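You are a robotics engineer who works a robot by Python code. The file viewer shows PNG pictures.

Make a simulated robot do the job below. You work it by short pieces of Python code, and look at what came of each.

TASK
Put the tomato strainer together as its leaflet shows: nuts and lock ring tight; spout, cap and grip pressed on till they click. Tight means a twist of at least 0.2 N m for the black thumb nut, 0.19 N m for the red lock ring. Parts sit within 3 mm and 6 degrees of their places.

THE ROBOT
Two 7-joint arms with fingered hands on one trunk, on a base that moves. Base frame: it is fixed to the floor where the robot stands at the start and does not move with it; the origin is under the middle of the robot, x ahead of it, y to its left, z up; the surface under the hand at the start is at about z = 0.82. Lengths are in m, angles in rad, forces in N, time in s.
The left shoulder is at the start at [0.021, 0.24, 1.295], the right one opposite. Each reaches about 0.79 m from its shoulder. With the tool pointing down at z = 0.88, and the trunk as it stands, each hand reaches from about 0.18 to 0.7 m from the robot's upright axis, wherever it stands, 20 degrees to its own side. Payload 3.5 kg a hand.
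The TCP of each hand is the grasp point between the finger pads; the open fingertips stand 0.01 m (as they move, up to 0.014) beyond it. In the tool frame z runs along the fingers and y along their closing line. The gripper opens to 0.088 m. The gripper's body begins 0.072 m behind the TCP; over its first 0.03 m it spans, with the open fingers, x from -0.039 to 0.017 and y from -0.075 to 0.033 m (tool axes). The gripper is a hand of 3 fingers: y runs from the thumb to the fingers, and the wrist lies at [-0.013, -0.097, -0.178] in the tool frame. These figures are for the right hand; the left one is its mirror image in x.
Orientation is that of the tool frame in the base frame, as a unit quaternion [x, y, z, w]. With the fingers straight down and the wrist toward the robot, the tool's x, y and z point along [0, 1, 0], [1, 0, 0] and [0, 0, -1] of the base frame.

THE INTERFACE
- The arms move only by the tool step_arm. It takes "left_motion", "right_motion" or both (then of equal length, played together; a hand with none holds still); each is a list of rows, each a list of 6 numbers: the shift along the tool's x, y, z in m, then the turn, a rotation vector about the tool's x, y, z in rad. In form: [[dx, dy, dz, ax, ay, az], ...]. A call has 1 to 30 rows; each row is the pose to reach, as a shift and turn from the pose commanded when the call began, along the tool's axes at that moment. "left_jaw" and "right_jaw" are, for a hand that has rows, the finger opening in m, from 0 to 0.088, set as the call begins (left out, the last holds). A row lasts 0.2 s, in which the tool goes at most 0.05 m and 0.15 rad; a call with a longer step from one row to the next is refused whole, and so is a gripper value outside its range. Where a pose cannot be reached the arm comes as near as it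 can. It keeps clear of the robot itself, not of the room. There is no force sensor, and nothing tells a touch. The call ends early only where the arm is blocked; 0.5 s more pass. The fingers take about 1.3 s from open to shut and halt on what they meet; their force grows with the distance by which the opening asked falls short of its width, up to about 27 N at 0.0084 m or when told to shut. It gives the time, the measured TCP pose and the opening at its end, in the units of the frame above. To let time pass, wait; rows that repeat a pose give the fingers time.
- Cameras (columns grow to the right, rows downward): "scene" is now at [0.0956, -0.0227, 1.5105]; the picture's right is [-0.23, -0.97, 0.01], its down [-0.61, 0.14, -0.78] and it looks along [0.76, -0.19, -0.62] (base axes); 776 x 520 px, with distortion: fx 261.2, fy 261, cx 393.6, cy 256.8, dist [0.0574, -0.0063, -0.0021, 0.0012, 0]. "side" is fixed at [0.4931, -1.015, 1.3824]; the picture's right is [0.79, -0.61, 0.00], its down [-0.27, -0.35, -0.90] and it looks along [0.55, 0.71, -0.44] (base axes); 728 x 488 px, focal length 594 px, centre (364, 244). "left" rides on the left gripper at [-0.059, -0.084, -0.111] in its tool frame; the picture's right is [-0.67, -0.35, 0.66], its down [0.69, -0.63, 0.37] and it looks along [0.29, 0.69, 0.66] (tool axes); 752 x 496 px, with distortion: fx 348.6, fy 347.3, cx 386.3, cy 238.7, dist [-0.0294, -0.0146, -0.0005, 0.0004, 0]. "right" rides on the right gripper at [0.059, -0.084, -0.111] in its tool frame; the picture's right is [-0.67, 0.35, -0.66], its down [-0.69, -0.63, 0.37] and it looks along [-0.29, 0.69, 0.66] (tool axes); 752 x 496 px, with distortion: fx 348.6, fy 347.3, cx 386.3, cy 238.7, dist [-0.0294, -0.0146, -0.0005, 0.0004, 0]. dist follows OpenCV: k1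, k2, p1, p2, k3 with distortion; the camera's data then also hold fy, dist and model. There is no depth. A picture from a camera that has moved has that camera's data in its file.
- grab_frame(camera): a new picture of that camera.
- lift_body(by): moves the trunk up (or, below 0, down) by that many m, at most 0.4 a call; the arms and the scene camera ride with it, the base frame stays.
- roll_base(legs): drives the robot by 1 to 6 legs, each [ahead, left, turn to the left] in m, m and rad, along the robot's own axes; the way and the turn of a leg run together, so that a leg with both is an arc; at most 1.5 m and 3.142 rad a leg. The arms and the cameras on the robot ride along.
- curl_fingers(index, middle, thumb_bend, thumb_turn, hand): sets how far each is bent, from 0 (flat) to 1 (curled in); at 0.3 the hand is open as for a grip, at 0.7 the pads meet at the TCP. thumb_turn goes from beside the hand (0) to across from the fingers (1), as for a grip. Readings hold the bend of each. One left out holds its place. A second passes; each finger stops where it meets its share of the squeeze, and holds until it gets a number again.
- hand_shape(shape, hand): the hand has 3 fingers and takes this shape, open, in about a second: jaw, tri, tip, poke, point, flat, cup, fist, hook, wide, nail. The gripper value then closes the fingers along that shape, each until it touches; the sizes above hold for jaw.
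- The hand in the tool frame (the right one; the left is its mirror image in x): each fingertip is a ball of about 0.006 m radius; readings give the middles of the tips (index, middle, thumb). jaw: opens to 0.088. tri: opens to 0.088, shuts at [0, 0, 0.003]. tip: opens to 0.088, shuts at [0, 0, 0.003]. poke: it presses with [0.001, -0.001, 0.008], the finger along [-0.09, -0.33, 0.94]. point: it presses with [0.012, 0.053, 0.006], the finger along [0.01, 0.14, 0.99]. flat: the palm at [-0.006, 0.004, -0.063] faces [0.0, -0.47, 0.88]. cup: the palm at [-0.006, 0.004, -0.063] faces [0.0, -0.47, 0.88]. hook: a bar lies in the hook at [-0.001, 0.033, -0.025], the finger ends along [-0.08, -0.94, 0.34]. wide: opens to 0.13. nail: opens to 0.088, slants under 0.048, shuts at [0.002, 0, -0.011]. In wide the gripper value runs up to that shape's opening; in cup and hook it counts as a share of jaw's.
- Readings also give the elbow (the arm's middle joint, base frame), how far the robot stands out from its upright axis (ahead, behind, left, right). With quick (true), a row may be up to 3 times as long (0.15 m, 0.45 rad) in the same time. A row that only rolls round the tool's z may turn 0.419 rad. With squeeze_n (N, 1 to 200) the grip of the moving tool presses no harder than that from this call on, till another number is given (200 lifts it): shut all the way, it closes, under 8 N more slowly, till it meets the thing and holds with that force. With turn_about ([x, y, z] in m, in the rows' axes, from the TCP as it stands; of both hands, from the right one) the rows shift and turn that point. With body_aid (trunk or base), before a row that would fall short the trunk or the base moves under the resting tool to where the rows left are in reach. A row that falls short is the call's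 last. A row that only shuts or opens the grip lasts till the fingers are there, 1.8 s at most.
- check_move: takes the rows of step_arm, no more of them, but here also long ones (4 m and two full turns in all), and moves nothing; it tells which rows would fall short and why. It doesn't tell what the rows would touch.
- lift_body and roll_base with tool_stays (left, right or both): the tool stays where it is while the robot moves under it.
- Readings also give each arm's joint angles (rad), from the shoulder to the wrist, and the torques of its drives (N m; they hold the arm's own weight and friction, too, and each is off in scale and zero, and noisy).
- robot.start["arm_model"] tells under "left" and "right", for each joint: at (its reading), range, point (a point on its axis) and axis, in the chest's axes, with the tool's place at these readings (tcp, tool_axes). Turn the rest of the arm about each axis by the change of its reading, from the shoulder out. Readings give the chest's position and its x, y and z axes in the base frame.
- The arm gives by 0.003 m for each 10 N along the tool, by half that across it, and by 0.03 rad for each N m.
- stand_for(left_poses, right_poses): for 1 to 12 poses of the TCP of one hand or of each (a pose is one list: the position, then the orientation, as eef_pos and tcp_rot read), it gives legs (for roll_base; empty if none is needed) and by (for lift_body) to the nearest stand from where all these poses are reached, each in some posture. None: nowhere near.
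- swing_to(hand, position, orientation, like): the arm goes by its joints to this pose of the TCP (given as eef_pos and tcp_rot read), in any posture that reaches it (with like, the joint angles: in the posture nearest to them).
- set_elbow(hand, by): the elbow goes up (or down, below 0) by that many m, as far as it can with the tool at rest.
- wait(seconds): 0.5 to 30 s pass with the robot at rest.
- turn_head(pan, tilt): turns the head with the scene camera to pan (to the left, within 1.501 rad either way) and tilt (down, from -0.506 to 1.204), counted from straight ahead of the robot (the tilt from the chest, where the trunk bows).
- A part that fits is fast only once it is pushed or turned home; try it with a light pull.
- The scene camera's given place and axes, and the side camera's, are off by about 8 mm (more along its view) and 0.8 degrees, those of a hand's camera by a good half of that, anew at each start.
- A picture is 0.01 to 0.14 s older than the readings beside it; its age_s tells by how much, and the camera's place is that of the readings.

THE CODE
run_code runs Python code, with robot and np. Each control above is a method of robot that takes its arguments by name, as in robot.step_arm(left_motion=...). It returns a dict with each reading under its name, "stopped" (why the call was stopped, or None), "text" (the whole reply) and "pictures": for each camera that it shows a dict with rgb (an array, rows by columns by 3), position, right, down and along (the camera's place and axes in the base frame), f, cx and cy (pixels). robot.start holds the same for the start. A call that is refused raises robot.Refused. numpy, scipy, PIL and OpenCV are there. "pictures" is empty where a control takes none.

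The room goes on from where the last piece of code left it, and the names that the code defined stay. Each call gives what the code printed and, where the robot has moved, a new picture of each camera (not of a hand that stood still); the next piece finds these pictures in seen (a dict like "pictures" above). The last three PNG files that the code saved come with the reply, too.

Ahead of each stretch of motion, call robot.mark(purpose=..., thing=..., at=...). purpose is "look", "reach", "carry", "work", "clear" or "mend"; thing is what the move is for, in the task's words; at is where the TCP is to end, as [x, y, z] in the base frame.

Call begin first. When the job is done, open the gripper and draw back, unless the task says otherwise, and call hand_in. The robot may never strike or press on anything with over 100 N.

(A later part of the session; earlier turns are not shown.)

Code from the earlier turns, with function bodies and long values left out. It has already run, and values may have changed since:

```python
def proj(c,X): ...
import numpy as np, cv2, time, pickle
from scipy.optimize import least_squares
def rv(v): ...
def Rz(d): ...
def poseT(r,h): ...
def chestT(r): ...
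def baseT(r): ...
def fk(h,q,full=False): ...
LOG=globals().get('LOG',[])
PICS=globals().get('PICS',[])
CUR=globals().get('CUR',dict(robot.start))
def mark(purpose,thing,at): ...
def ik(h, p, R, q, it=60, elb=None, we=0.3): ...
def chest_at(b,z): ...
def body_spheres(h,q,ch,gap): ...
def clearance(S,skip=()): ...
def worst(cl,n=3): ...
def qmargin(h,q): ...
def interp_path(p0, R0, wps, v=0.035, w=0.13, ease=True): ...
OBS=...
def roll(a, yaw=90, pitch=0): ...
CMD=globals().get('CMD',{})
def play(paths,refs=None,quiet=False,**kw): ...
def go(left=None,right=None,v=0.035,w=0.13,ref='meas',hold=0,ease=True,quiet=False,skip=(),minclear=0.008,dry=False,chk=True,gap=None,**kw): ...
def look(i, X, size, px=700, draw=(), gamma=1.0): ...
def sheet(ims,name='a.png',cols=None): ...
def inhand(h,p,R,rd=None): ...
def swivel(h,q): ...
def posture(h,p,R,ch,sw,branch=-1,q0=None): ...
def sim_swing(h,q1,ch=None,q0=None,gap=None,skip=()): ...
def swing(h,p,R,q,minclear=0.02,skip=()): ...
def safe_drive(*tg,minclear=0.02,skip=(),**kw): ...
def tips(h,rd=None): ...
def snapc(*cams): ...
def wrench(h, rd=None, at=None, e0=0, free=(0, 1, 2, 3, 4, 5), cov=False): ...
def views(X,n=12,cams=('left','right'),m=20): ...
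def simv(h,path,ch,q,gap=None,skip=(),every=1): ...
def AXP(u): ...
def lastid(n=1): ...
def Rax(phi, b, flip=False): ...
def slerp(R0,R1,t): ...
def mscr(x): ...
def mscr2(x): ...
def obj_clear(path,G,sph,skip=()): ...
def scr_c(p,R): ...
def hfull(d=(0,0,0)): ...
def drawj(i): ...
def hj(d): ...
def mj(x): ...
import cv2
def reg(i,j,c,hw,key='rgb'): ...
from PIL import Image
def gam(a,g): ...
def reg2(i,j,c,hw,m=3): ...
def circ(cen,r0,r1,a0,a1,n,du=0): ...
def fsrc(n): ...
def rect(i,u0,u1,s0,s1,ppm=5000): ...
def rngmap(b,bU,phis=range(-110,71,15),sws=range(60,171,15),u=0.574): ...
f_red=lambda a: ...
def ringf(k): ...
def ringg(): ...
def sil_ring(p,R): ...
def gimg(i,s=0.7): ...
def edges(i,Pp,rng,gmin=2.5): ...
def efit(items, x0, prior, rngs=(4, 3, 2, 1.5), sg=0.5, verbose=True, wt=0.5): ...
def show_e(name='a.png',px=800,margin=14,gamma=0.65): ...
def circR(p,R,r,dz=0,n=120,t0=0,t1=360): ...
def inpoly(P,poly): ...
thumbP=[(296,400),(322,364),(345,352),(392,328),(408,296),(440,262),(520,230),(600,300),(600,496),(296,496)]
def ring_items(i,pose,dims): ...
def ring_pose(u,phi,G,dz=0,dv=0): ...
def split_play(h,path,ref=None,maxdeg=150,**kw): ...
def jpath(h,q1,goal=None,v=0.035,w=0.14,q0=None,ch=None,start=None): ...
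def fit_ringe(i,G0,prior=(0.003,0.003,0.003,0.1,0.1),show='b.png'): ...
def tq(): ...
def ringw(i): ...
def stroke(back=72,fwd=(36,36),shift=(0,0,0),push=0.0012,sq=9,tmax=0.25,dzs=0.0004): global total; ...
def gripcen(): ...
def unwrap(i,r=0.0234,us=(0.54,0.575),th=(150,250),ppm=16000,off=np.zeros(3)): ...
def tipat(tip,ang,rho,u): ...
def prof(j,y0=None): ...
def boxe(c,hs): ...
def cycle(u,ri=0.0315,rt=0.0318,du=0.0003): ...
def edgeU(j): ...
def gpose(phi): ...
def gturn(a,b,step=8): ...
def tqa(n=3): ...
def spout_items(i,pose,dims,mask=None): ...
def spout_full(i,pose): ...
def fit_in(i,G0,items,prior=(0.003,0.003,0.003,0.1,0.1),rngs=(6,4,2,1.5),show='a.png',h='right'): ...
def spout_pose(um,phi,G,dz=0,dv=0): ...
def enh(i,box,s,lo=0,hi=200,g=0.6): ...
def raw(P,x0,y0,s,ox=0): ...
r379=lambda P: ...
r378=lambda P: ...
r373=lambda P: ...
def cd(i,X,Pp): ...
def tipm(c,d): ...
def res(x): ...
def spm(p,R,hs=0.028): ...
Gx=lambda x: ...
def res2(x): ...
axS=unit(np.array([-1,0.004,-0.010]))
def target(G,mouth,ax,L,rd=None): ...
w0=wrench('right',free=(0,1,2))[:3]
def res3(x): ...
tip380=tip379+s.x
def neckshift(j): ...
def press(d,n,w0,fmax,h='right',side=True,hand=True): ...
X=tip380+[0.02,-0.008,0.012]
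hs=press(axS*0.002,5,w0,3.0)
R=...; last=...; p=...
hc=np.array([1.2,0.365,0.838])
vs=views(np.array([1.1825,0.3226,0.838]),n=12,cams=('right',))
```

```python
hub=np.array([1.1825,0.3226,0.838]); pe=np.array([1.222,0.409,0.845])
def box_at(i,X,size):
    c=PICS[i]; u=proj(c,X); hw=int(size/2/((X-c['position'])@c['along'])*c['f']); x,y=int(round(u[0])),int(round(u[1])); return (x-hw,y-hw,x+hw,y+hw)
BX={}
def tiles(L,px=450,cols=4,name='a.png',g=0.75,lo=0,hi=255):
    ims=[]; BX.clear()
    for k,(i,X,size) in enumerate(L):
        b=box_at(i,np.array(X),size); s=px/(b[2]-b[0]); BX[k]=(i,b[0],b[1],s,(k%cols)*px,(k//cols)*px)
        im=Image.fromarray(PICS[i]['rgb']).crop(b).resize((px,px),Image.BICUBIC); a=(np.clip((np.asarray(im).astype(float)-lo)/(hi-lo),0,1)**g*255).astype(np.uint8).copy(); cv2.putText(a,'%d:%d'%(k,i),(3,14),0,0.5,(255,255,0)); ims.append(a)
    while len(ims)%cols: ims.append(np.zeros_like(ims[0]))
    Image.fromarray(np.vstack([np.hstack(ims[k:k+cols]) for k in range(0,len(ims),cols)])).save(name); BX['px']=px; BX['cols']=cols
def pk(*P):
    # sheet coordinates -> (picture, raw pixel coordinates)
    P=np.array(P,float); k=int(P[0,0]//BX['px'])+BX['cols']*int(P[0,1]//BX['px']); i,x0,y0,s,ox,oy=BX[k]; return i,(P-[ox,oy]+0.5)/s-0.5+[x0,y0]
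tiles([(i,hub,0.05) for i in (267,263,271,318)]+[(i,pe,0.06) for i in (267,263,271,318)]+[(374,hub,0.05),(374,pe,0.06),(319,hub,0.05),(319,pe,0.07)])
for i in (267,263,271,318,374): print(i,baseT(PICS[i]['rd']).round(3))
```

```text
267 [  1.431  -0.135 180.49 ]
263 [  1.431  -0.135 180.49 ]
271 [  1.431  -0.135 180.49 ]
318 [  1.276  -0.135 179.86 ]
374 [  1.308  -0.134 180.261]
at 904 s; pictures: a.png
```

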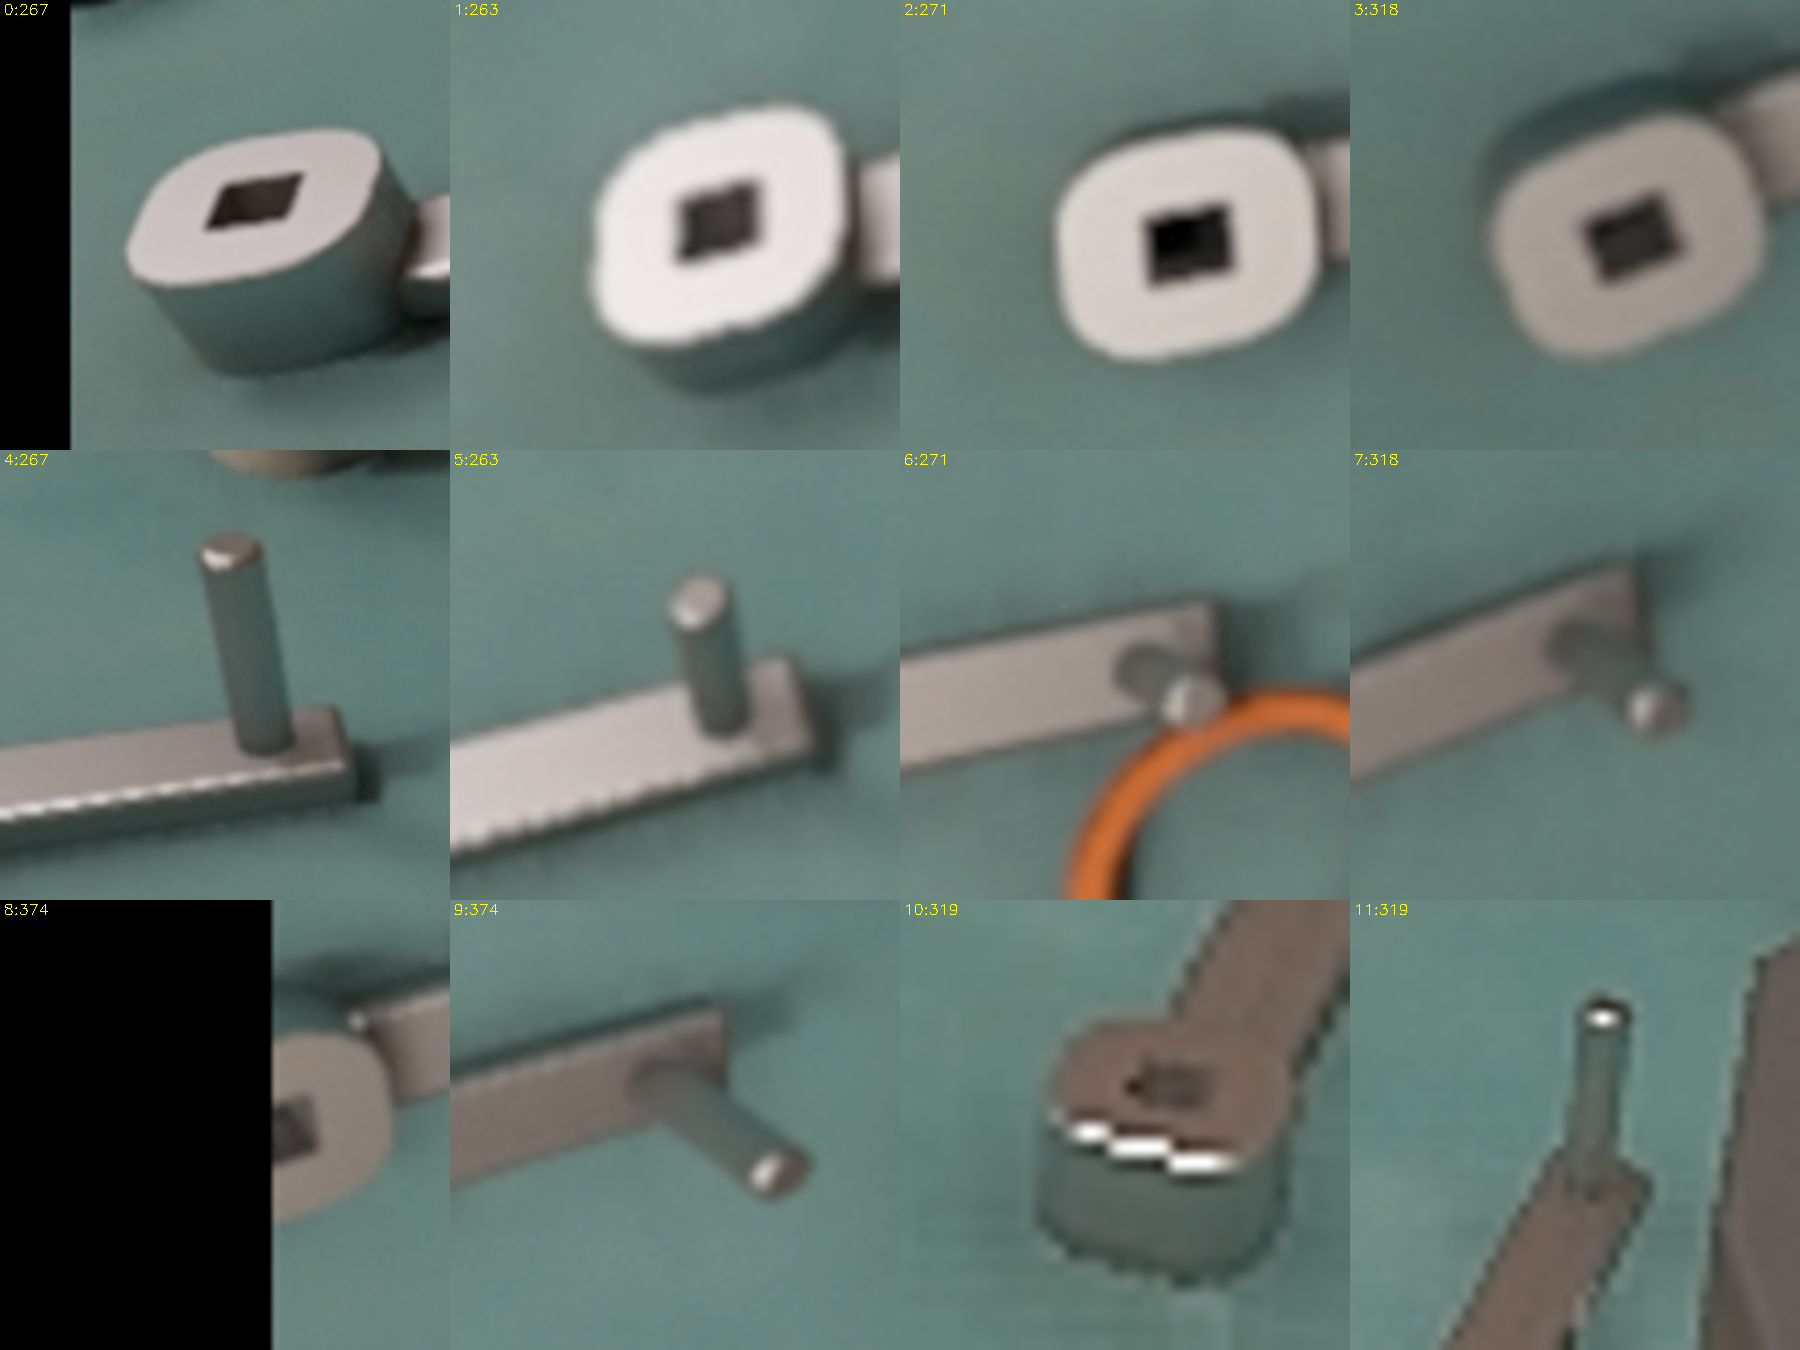

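```python
CO=[('h--',pk((205,230))),('h+-',pk((282,220))),('h++',pk((303,173))),('h-+',pk((226,183))),('pt',pk((230,549))),('pb',pk((266,742))),('e+',pk((335,706))),('e-',pk((348,765))),('eb-',pk((353,797))),
('h--',pk((676,266))),('h+-',pk((759,246))),('h++',pk((761,179))),('h-+',pk((678,198))),('pt',pk((699,600))),('pb',pk((722,720))),('e+',pk((790,652))),('e-',pk((815,745))),
('h--',pk((1148,290))),('h+-',pk((1236,272))),('h++',pk((1230,202))),('h-+',pk((1143,217))),('pt',pk((1193,700))),('pb',pk((1140,672))),('e+',pk((1213,600))),
('h--',pk((1604,289))),('h+-',pk((1687,255))),('h++',pk((1663,190))),('h-+',pk((1579,224))),('pt',pk((1657,707))),('pb',pk((1575,648))),('e+',pk((1636,566))),
('hc',pk((1170,1086))),('pt',pk((1603,1012))),('pb',pk((1590,1185))),
('top',pk((1057,240),(1075,170),(1130,140),(1230,128),(1295,155),(1317,240),(1300,300),(1240,342),(1140,360),(1080,335))),('top',pk((127,258),(160,178),(230,142),(340,129),(381,158),(355,225),(280,272),(170,286))),('bot',pk((235,376),(300,368),(370,345))),
('a-',pk((5,818),(150,797))),('a+',pk((5,750),(150,728))),('a-',pk((420,272))),('a+',pk((440,200))),('a+',pk((1330,142))),('a-',pk((1335,260)))]
dK=dict(s=0.0045,w=0.0135,hh=0.0168,za=0.007,wa=0.007,Le=0.104,Lp=0.0965,zp=0.022,ta=0.006,n=3.0)
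def sqr(w,n,z,N=73):
    t=np.linspace(0,2*np.pi,N); r=w/(np.abs(np.cos(t))**n+np.abs(np.sin(t))**n)**(1/n); return np.c_[r*np.cos(t),r*np.sin(t),np.full(N,z)]
def crankm(p,R,d):
    s=d['s']; M={'h--':[[-s,-s,0]],'h+-':[[s,-s,0]],'h++':[[s,s,0]],'h-+':[[-s,s,0]],'hc':[[0,0,0]],'pt':[[d['Lp'],0,d['zp']]],'pb':[[d['Lp'],0,-d['za']]],'e+':[[d['Le'],d['wa'],-d['za']]],'e-':[[d['Le'],-d['wa'],-d['za']]],'eb-':[[d['Le'],-d['wa'],-d['za']-d['ta']]],
     'top':sqr(d['w'],d['n'],0),'bot':sqr(d['w'],d['n'],-d['hh']),'a+':np.linspace([0.012,d['wa'],-d['za']],[d['Le'],d['wa'],-d['za']],30),'a-':np.linspace([0.012,-d['wa'],-d['za']],[d['Le'],-d['wa'],-d['za']],30)}
    return {k:p+np.array(v,float)@R.T for k,v in M.items()}
def obs_res(M,obs,shift=None):
    r=[]
    for nm,(i,Pp) in obs:
        X=M[nm]+(shift(i) if shift else 0)
        if len(X)==1: r+=list((proj(PICS[i],X)-Pp).ravel())
        else: r+=list(cd(i,X,Pp))
    return np.array(r)
keys=list(dK); ids=[267,263,271,318,319]
def unp(x): return np.array([1.1825,0.3226,0.843])+x[:3],Rz(65)@rv(x[3:6]),{k:dK[k]+x[6+j]*(100 if k=='n' else 1) for j,k in enumerate(keys)}
def res(x):
    p,R,d=unp(x); r=obs_res(crankm(p,R,d),CO,lambda i:x[16+3*ids.index(i):19+3*ids.index(i)]); res.r=r
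    return np.r_[r/0.5,x[:3]/0.005,x[3:6]/0.1,x[6:16]/0.005,x[16:]/0.0013]
s=least_squares(res,np.zeros(31),x_scale=1e-3); res(s.x); pK,RK,dK=unp(s.x); sd=np.sqrt(np.diag(np.linalg.inv(s.jac.T@s.jac)))
print(pK.round(4),'x',RK[:,0].round(3),'z',RK[:,2].round(3),'az',np.degrees(np.arctan2(RK[1,0],RK[0,0])).round(1),{k:round(v,4) for k,v in dK.items()},res.r.std().round(2),(s.x[16:]*1e3).round(1),(sd[:16]*1e3).round(1))
```

```text
[1.186  0.3263 0.8416] x [ 0.405  0.914 -0.002] z [-0.003  0.004  1.   ] az 66.1 {'s': np.float64(0.0041), 'w': np.float64(0.0127), 'hh': np.float64(0.0148), 'za': np.float64(0.0087), 'wa': np.float64(0.0071), 'Le': np.float64(0.1041), 'Lp': np.float64(0.0939), 'zp': np.float64(0.0229), 'ta': np.float64(0.0059), 'n': np.float64(2.7327)} 0.37 [-1.4  0.2 -0.5  0.9  0.1 -0.   0.9  0.3 -0.4 -0.4 -0.3  0.7  0.3  0.   0.1] [0.6 0.6 1.  7.4 3.3 2.  0.1 0.2 0.2 0.3 0.1 0.4 0.3 0.4 0.4 2.1]
at 904 s; pictures: none, as the robot has not moved
```

```python
OBS['pin']=('c',np.array([1.224,0.412,0.82]),np.array([1.224,0.412,0.865]),0.0045)
pkc=np.array([1.186,0.3263,0.8388]); Rk=roll(0,156)
for bU in (1.15,1.2,1.26,1.33):
    ch=chest_at(np.array([bU,-0.136,180]),1.382); s_=''
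    for sw in (20,40,60,80,100):
        q,e=posture('right',pkc,Rk,ch,sw); m=qmargin('right',q); s_+='\n    %d e%.3f j%d %.2f %s %s'%(swivel('right',q),e,m.argmin()+1,m.min(),q.round(2),worst(clearance(body_spheres('right',q,ch,0.045),('tray','table')),1))
    print(bU,s_)
for bU in (1.12,1.15,1.2,1.25):
    ch=chest_at(np.array([bU,-0.136,180]),1.382)
    for X in (AXP(0.69),AXP(0.75),np.array([0.74,0.445,0.8966])):
        q,e=ik('right',ch[1].T@(X-ch[0]),ch[1].T@roll(-90,90),np.array([-0.05,0.23,0.55,1.19,0.13,0.34,1.51]),it=40); print(bU,X.round(2),'e %.3f'%e,q.round(2),worst(clearance(body_spheres('right',q,ch,0.03),('shaft',)),2))
```

```text
1.15 
    21 e0.000 j2 0.11 [-0.08 -0.3   1.92  1.68  1.32 -1.71 -1.11] cap/finger 50
    39 e0.000 j2 0.07 [-0.37 -0.33  1.51  1.68  1.38 -1.45 -1.05] cap/finger 50
    135 e0.000 j7 0.02 [-1.11  0.55  0.01  1.65 -2.23 -0.01  2.98] cap/finger 50
    135 e0.000 j7 0.02 [-1.11  0.55  0.01  1.65 -2.23 -0.01  2.98] cap/finger 50
    135 e0.000 j7 0.02 [-1.11  0.55  0.01  1.65 -2.23 -0.01  2.98] cap/finger 50
1.2 
    21 e0.000 j2 0.05 [-0.12 -0.35  1.71  1.74  1.23 -1.54 -1.03] cap/finger 50
    39 e0.000 j2 0.07 [-0.42 -0.33  1.29  1.74  1.26 -1.29 -0.93] cap/finger 50
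    60 e0.000 j2 0.19 [-0.68 -0.21  0.91  1.73  1.28 -1.01 -0.83] cap/finger 50
    84 e0.000 j1 0.27 [-0.88  0.01  0.56  1.72  1.26 -0.69 -0.69] cap/finger 50
    99 e0.000 j1 0.18 [-0.97  0.22  0.33  1.71  1.17 -0.44 -0.51] cap/finger 50
1.26 
    21 e0.000 j2 0.04 [-0.21 -0.36  1.39  1.77  1.09 -1.33 -0.89] cap/finger 50
    39 e0.000 j2 0.14 [-0.49 -0.26  0.99  1.76  1.1  -1.09 -0.73] cap/finger 50
    60 e0.000 j2 0.32 [-0.7  -0.08  0.66  1.75  1.06 -0.85 -0.55] cap/finger 50
    81 e0.000 j1 0.32 [-0.83  0.15  0.39  1.74  0.94 -0.6  -0.28] cap/finger 50
    99 e0.000 j1 0.26 [-0.89  0.42  0.14  1.74  0.61 -0.39  0.21] cap/finger 50
1.33 
    21 e0.000 j2 0.14 [-0.33 -0.26  0.99  1.75  0.9  -1.1  -0.61] cap/finger 50
    39 e0.000 j2 0.32 [-0.53 -0.08  0.66  1.74  0.86 -0.91 -0.37] cap/finger 50
    60 e0.000 j1 0.49 [-0.66  0.15  0.39  1.73  0.75 -0.72 -0.07] cap/finger 50
    81 e0.000 j1 0.43 [-0.72  0.41  0.14  1.73  0.53 -0.57  0.37] cap/finger 50
    99 e0.000 j1 0.42 [-0.73  0.68 -0.1   1.73  0.17 -0.49  0.98] cap/finger 50
1.12 [0.69 0.44 0.99] e 0.000 [0.03 0.23 0.57 1.05 0.1  0.38 1.45] hTube/finger 12 hNeck/finger 45
1.12 [0.75 0.44 0.99] e 0.000 [-0.15  0.21  0.54  1.23  0.12  0.36  1.51] hTube/finger 72 handleL/palm 90
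1.12 [0.74 0.44 0.9 ] e 0.002 [ 0.25  0.41  0.47  0.13 -0.14  1.13  1.4 ] handleL/finger 1 tray/wrist 11
1.15 [0.69 0.44 0.99] e 0.000 [0.13 0.26 0.58 0.93 0.08 0.42 1.42] hTube/finger 12 hNeck/finger 45
1.15 [0.75 0.44 0.99] e 0.000 [-0.06  0.22  0.56  1.15  0.11  0.37  1.48] hTube/finger 72 handleL/palm 90
1.15 [0.74 0.44 0.9 ] e 0.017 [ 0.32  0.43  0.51  0.05 -0.16  1.13  1.38] handleL/finger 10 tray/wrist 21
1.2 [0.69 0.44 0.99] e 0.000 [0.32 0.32 0.59 0.62 0.04 0.54 1.35] hTube/finger 12 hNeck/finger 45
1.2 [0.75 0.44 0.99] e 0.000 [0.1  0.25 0.58 0.97 0.09 0.4  1.43] hTube/finger 72 handleL/palm 90
1.2 [0.74 0.44 0.9 ] e 0.042 [ 0.39  0.44  0.53  0.05 -0.12  1.05  1.34] handleL/finger 29 tray/wrist 38
1.25 [0.69 0.44 0.99] e 0.022 [ 0.61  0.48  0.56  0.05 -0.05  0.83  1.28] hTube/thumb 29 hNeck/thumb 60
1.25 [0.75 0.44 0.99] e 0.000 [0.28 0.31 0.59 0.7  0.05 0.51 1.37] hTube/finger 72 handleL/palm 90
1.25 [0.74 0.44 0.9 ] e 0.071 [ 0.45  0.45  0.55  0.05 -0.08  0.98  1.3 ] handleL/finger 47 tray/wrist 56
at 904 s; pictures: none, as the robot has not moved
```

```python
bU=1.18; chk=chest_at(np.array([bU,-0.136,180]),1.382)
for sw in (50,65,80):
    q,e=posture('right',pkc+[0,0,0.07],Rk,chk,sw); m=qmargin('right',q); print(sw,swivel('right',q),q.round(2),round(e,4),m.argmin()+1,m.min().round(2))
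qk,e=posture('right',pkc+[0,0,0.07],Rk,chk,68,q0=np.array([-0.68,-0.21,0.91,1.73,1.28,-1.01,-0.83]))
Rin=roll(-90,90)
path=interp_path(pkc+[0,0,0.07],Rk,[(pkc,Rk),(pkc+[0,0,0.05],Rk),(np.array([1.08,0.37,0.97]),roll(-12,125)),(np.array([0.93,0.43,1.03]),roll(-45,98)),(np.array([0.78,0.445,1.03]),roll(-82,90)),(AXP(0.74),Rin),(AXP(0.69),Rin)],w=0.14)
q=simv('right',path,chk,qk,gap=0.03,skip=('tray','table','shaft'),every=2)
Gk0=inhand('right',pK,RK,None) if False else (Rk.T@(pK-pkc),Rk.T@RK)
KS=[(x_,0,-0.012,0.008) for x_ in np.linspace(0.02,0.1,5)]+[(0.094,0,z_,0.004) for z_ in (0,0.01,0.02)]+[(0,0,-0.007,0.014)]
print(obj_clear(path[6:-3],Gk0,KS,skip=('pin',)))
```

```text
50 51 [-0.61 -0.34  1.18  1.98  1.36 -1.39 -0.7 ] 0.0 2 0.07
65 66 [-0.82 -0.22  0.9   1.98  1.34 -1.15 -0.64] 0.0 2 0.18
80 81 [-0.98 -0.07  0.68  1.97  1.31 -0.92 -0.57] 0.0 1 0.17
0 [1.186 0.326 0.892] e 0.000 [-0.83 -0.2   0.86  1.91  1.33 -1.08 -0.69] m j2 0.20 sw 69 cap/finger 76 pin/finger 80
2 [1.186 0.326 0.855] e 0.000 [-0.77 -0.19  0.86  1.77  1.34 -1.   -0.81] m j2 0.21 sw 66 cap/finger 60 pin/finger 75
4 [1.161 0.337 0.908] e 0.000 [-0.78 -0.2   0.88  1.98  1.24 -1.1  -0.44] m j2 0.20 sw 60 cap/finger 75 pin/finger 93
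6 [1.11  0.357 0.947] e 0.000 [-0.65 -0.18  0.93  2.1   1.05 -1.22  0.05] m j2 0.22 sw 45 cap/thumb 103 pin/thumb 134
8 [1.058 0.379 0.979] e 0.000 [-0.49 -0.15  0.99  2.15  0.95 -1.34  0.42] m j2 0.25 sw 33 cap/thumb 135 pusher/finger 159
10 [1.002 0.401 1.001] e 0.000 [-0.34 -0.12  1.05  2.11  0.92 -1.31  0.62] m j2 0.28 sw 21 cap/thumb 176 pusher/finger 178
12 [0.947 0.423 1.023] e 0.000 [-0.17 -0.11  1.1   2.05  0.84 -1.24  0.79] m j2 0.29 sw 9 holder/finger 171 handleL/finger 193
14 [0.886 0.434 1.03 ] e 0.000 [-0.05 -0.12  1.11  1.91  0.82 -0.98  0.76] m j2 0.28 sw 0 handleL/finger 161 holder/finger 168
16 [0.824 0.441 1.03 ] e 0.000 [ 0.03 -0.09  1.06  1.68  0.96 -0.61  0.57] m j2 0.31 sw -6 handleL/finger 140 hTube/finger 146
18 [0.766 0.445 1.016] e 0.000 [ 0.12  0.01  0.98  1.33  1.79 -0.33 -0.27] m j2 0.41 sw -6 hTube/finger 88 hNeck/finger 118
20 [0.707 0.445 0.99 ] e 0.000 [ 0.42  0.08  1.32  0.88  2.18 -0.62 -0.79] m j2 0.49 sw -33 hTube/finger 29 postP/finger 61
21 [0.69  0.445 0.99 ] e 0.000 [ 0.47  0.12  1.36  0.78  2.2  -0.65 -0.87] m j2 0.52 sw -39 hTube/finger 12 hNeck/finger 45
shaft 39 handleL 42 hTube 79
at 904 s; pictures: none, as the robot has not moved
```

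```python
p,R=CMD['right']; p1=p-axS*0.0035
pup=np.array([0.37,0.445,1.09]); Rup=Rax(-25,50)
mark('clear','white spout',pup)
play({'right':[(p1,R)]},quiet=True)
play({'right':[(p1,R)]*3},quiet=True,right_jaw=0.062)
go(right=[(p1+[-0.028,0,0.004],R),(p1+[-0.04,0,0.05],slerp(R,Rup,0.3)),(pup,Rup)],ref='cmd',skip=('spout','scrD'))
snapc('right'); i=lastid(1)
sheet([look(i,AXP(0.46),0.13,900,gamma=0.6)],'a.png',cols=1)
```

```text
right n 8 err 0.0000 margin j6 0.53 | q [ 0.09  1.71 -0.7   1.71  2.05 -2.05  1.95] elb [0.477 0.401 1.409] | cup/finger 45 scrC/thumb 67 shelf/upper 74 dishB/finger 80
right t 908.3 [0.3674 0.4436 1.0942] dp [-2.6 -1.4  4.2] dr [ 4. -3.  2.] gap 0.0596 elb [0.474 0.402 1.413] q [ 0.13  1.73 -0.74  1.72  2.07 -2.05  1.95] chz 1.382
pics [('right', 404)]
at 908 s; pictures: scene, right, side, a.png
```

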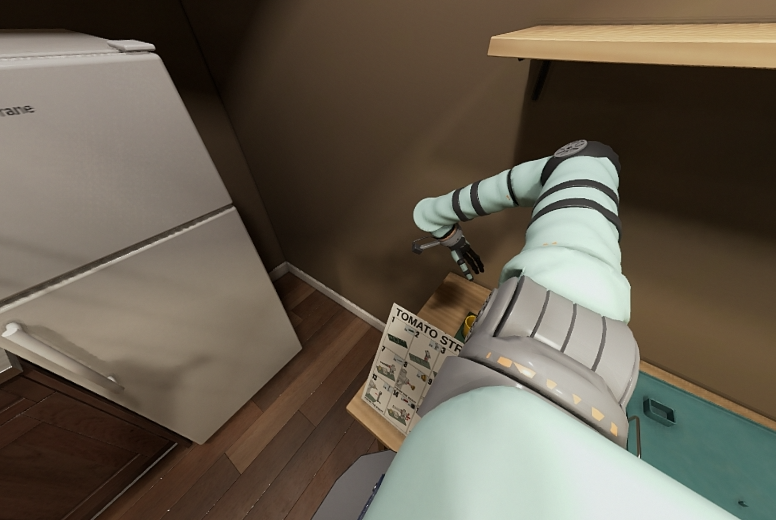

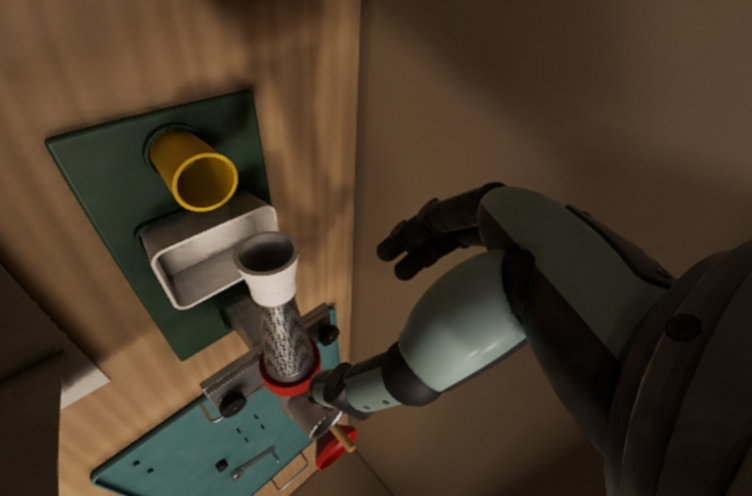

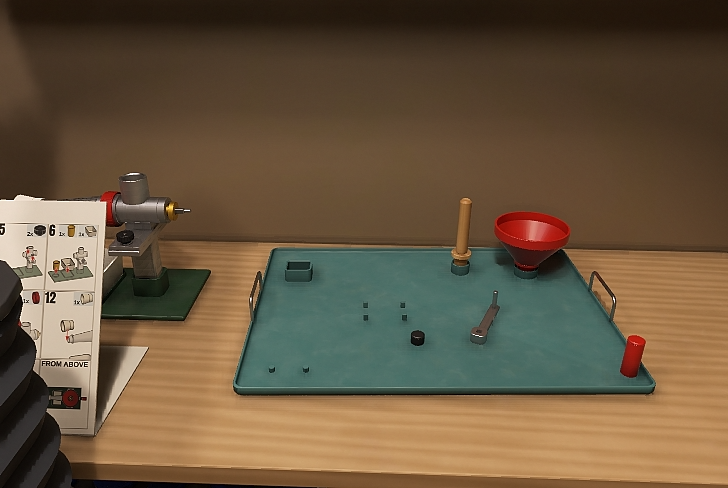

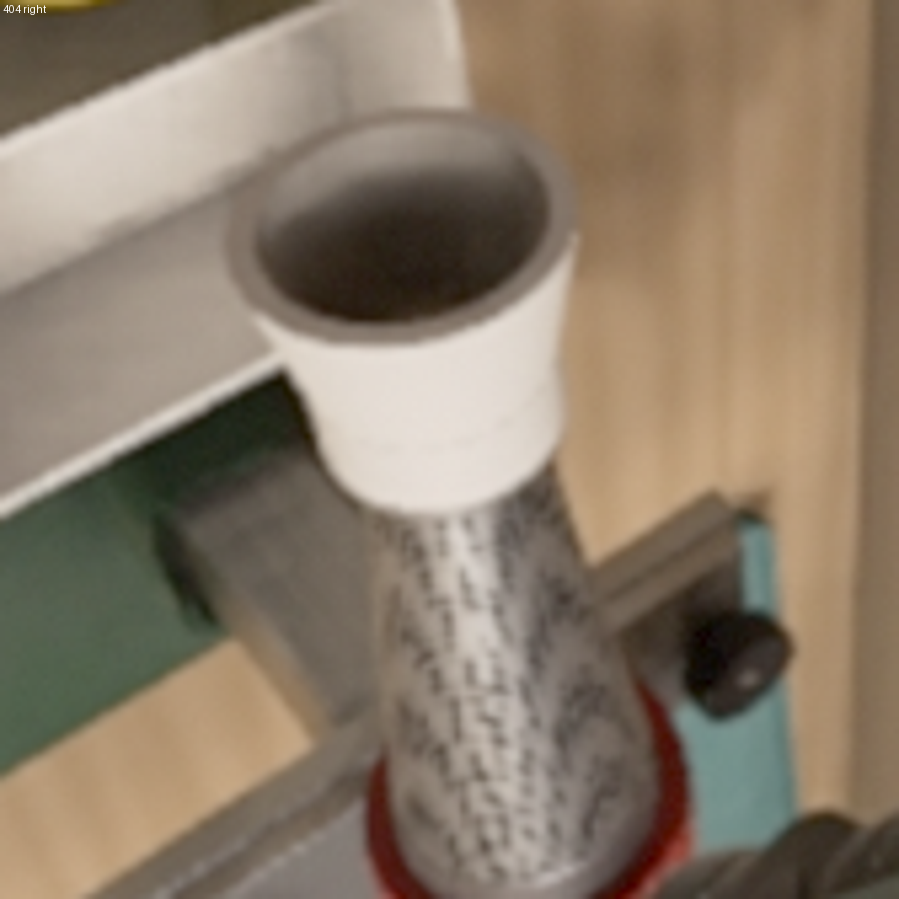

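```python
mark('reach','crank',pkc)
safe_drive([1.188,-0.136,180],minclear=0.015)
ppre=pkc+[0,0,0.085]
q1,e=posture('right',ppre,Rk,chestT(CUR),68,q0=qk); print(q1.round(2),e,qmargin('right',q1).min(),np.round(CUR['right_joint angles'],2))
print(sim_swing('right',q1))
q0=np.array(CUR['right_joint angles']); c_,C_=chestT(CUR)
for t in np.linspace(0,1,7): print((c_+C_@fk('right',q0*(1-t)+q1*t)[0]).round(3))
snapc('right','side')
```

```text
drive left fridge/finger 411 wallR/upper 601 table/thumb 632
drive right hNeck/finger 29 ring/finger 58 hCollar/finger 64
base margin 0.008
base [  1.1634  -0.1392 179.3444]
[-0.87 -0.19  0.88  2.    1.41 -1.14 -0.63] 3.57288120322416e-16 0.2157882784766968 [ 0.13  1.73 -0.74  1.71  2.07 -2.05  1.95]
swing right shelf/upper 69 cap/finger 74 tray/finger 86 table/finger 93 mid [0.9587 0.2065 0.9583]
0.06926838952122352
[1.029 0.446 1.094]
[0.996 0.338 1.012]
[0.974 0.248 0.972]
[0.959 0.206 0.958]
[0.969 0.223 0.947]
[1.038 0.279 0.93 ]
[1.186 0.326 0.924]
pics [('right', 405), ('side', 406)]
at 912 s; pictures: scene, right, left, side
```

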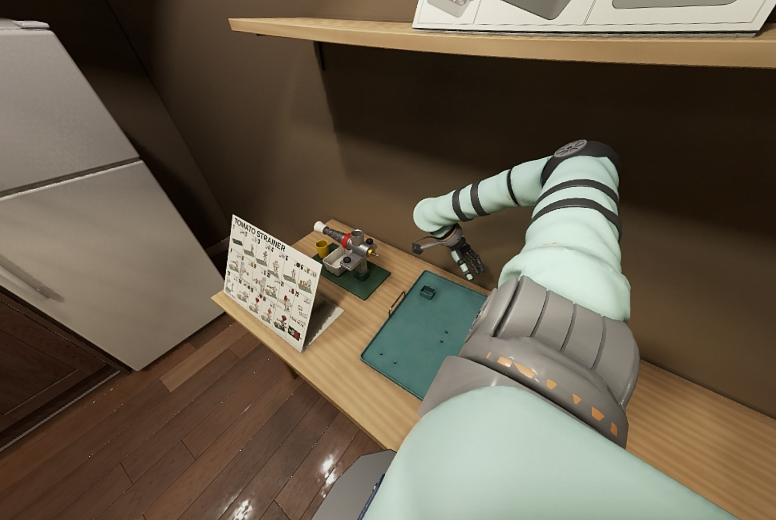

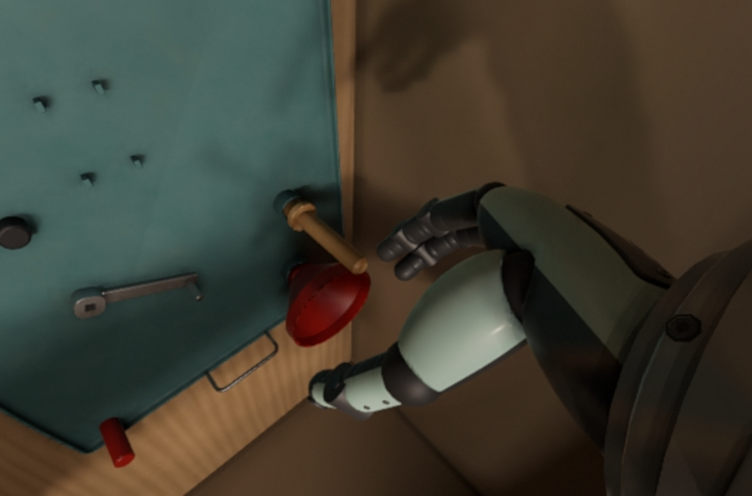

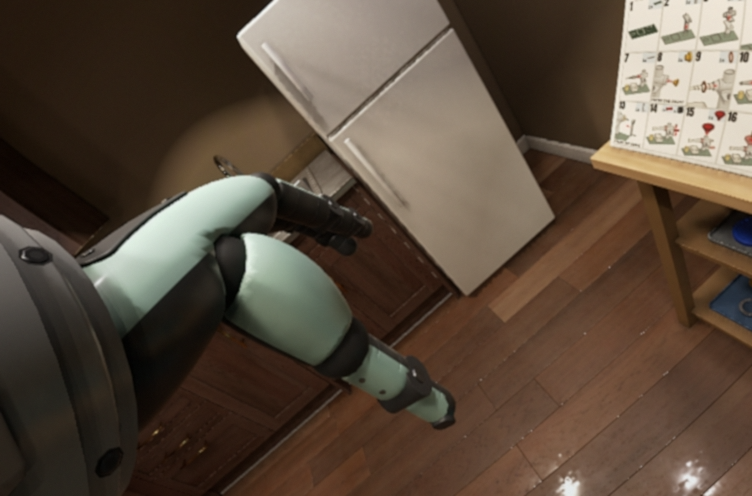

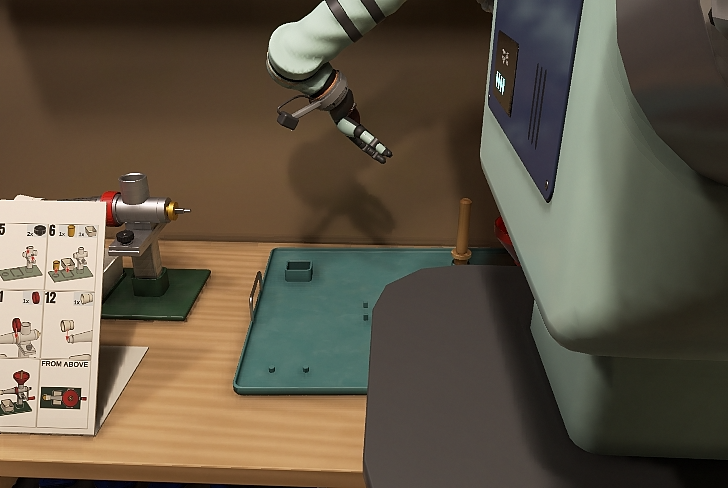

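```python
try:
    swing('right',ppre,Rk,q1,minclear=0.02)
    snapc('right'); i=lastid(1)
    M=crankm(pK,RK,dK)
    sheet([look(i,pK+RK[:,0]*0.03,0.16,900,gamma=0.7,draw=[M['top'],M['a+'],M['a-'],np.vstack([M[k] for k in ('h--','h+-','h++','h-+','pt','pb')])])],'a.png',cols=1)
except robot.Refused as e: print('refused',e)
```

```text
swing right shelf/upper 69 cap/finger 74 tray/finger 86 table/finger 93 mid [0.9587 0.2065 0.9583]
right t 915.4 [1.1873 0.3246 0.9248] dp [ 1.3 -1.7  1. ] dr [-2.  4.  3.] gap 0.0602 elb [1.424 0.079 1.219] q [-1.07  0.03  0.61  1.99  1.39 -0.82 -0.57] chz 1.382
pics [('right', 407)]
at 915 s; pictures: scene, right, side, a.png
```

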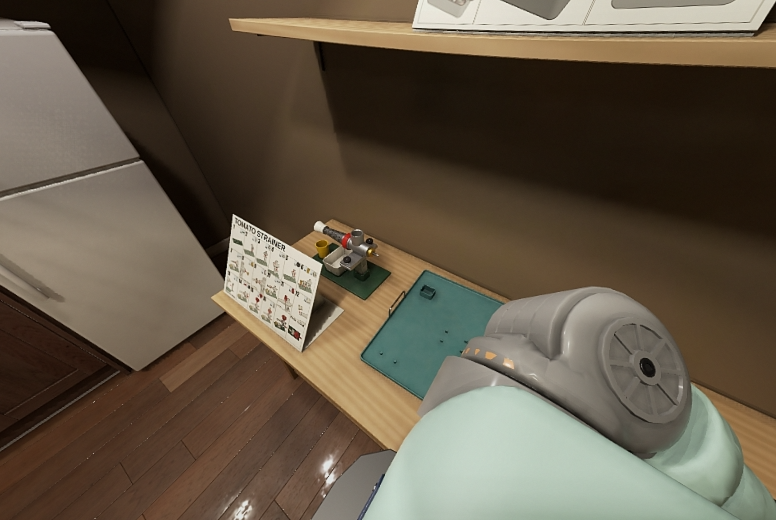

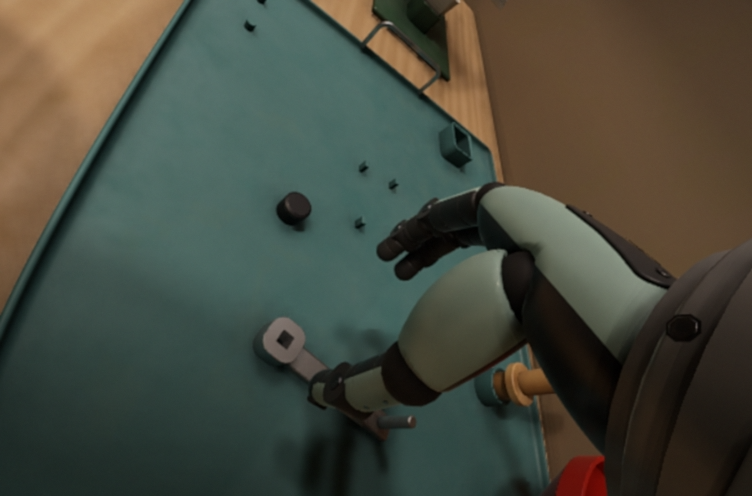

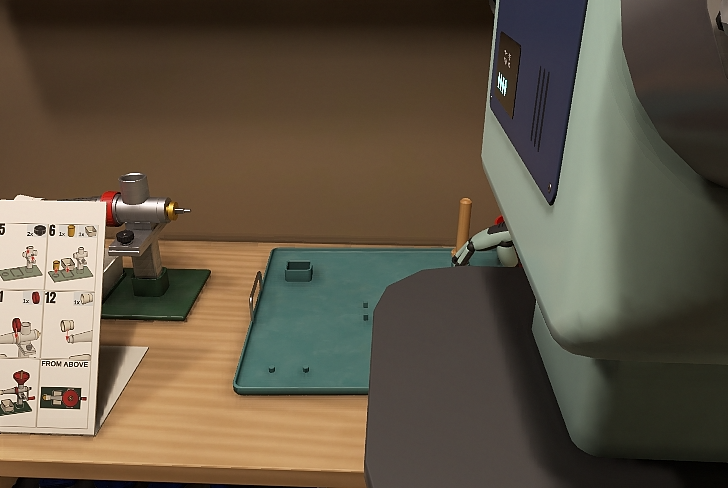

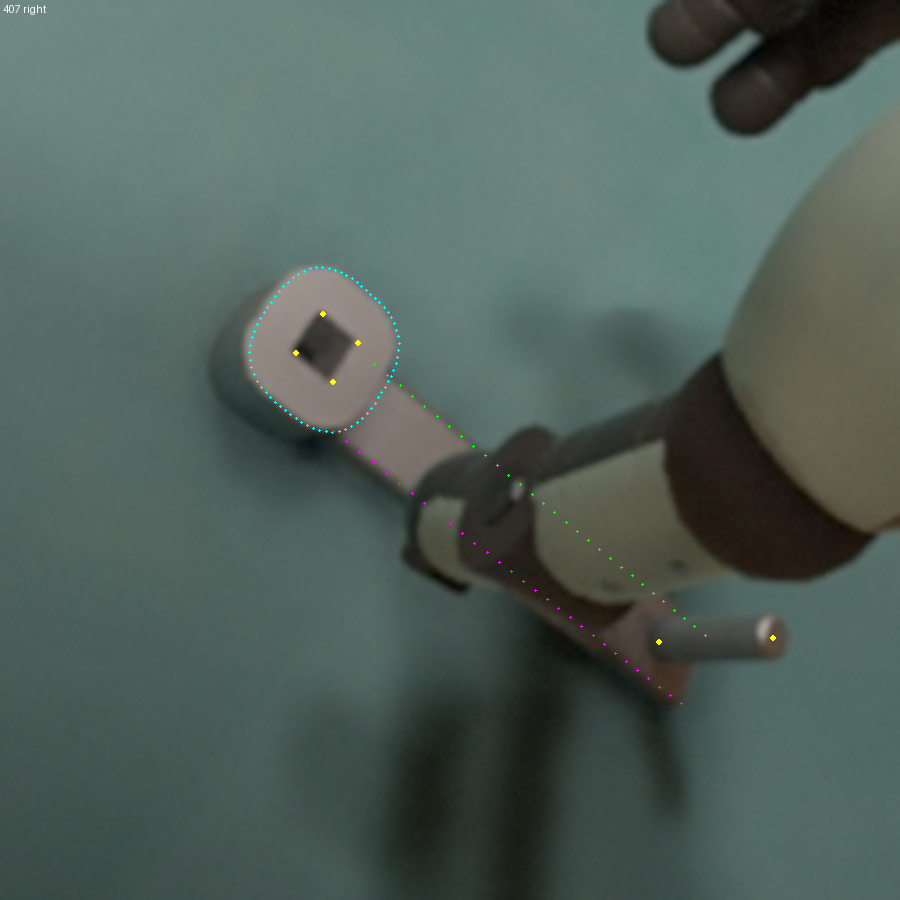

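```python
pg=np.array([1.186,0.3263,0.8395])-Rk@np.array([-0.0015,0,0])
go(right=[(pg+[0,0,0.03],Rk),(pg+[0,0,0.002],Rk)],ref='meas',v=0.025,skip=('tray','table'),right_jaw=0.044)
w0=wrench('right',free=(0,1,2))[:3]; print(w0.round(1))
snapc('right'); i=lastid(1)
def crank_items(i,pose):
    s=dK['s']; nt=lambda Pp,X:~inpoly(Pp,thumbP)
    def T(P_): return lambda x:(lambda p,R:p+np.array(P_)@R.T)(*pose(x))
    sq=[np.linspace([s*a[0],s*a[1],0],[s*b[0],s*b[1],0],14)[2:-2] for a,b in(((-1,-1),(1,-1)),((1,-1),(1,1)),((1,1),(-1,1)),((-1,1),(-1,-1)))]
    return [(i,T(sqr(dK['w'],dK['n'],0,100)),nt)]+[(i,T(q_),nt) for q_ in sq]
x=efit(crank_items(i,lambda x:(pK+x[:3],Rz(np.degrees(x[3]))@RK)),np.zeros(4),[0.003,0.003,0.0015,0.03],rngs=(5,3,2,1.5)); show_e('a.png',800,margin=60)
t_=np.array(tips('right',PICS[i]['rd'])); print('tips in crank frame',((t_-(pK+x[:3]))@RK).round(4))
```

```text
right n 5 err 0.0000 margin j1 0.10 | q [-0.92  0.04  0.55  1.68  1.44 -0.66 -0.84] elb [1.397 0.092 1.182] | cap/finger 50 pin/finger 77 grip/wrist 129 hopperA/palm 143
right t 917.0 [1.1836 0.3265 0.8435] dp [-1.8  1.6  2. ] dr [ 6. -2. -5.] gap 0.0437 elb [1.392 0.084 1.176] q [-0.91  0.01  0.59  1.7   1.41 -0.7  -0.83] chz 1.381
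[ 1.1 -0.7  1.8]
pics [('right', 408)]
efit [-0.0001 -0.0013  0.0003  0.0014] sd [ 0.34  0.49  0.66 22.97] n 121 med 0.29
tips in crank frame [[-0.0057  0.0289 -0.0011]
 [ 0.0089  0.0297 -0.0012]
 [-0.0011 -0.0265 -0.0003]]
at 917 s; pictures: scene, right, side, a.png
```

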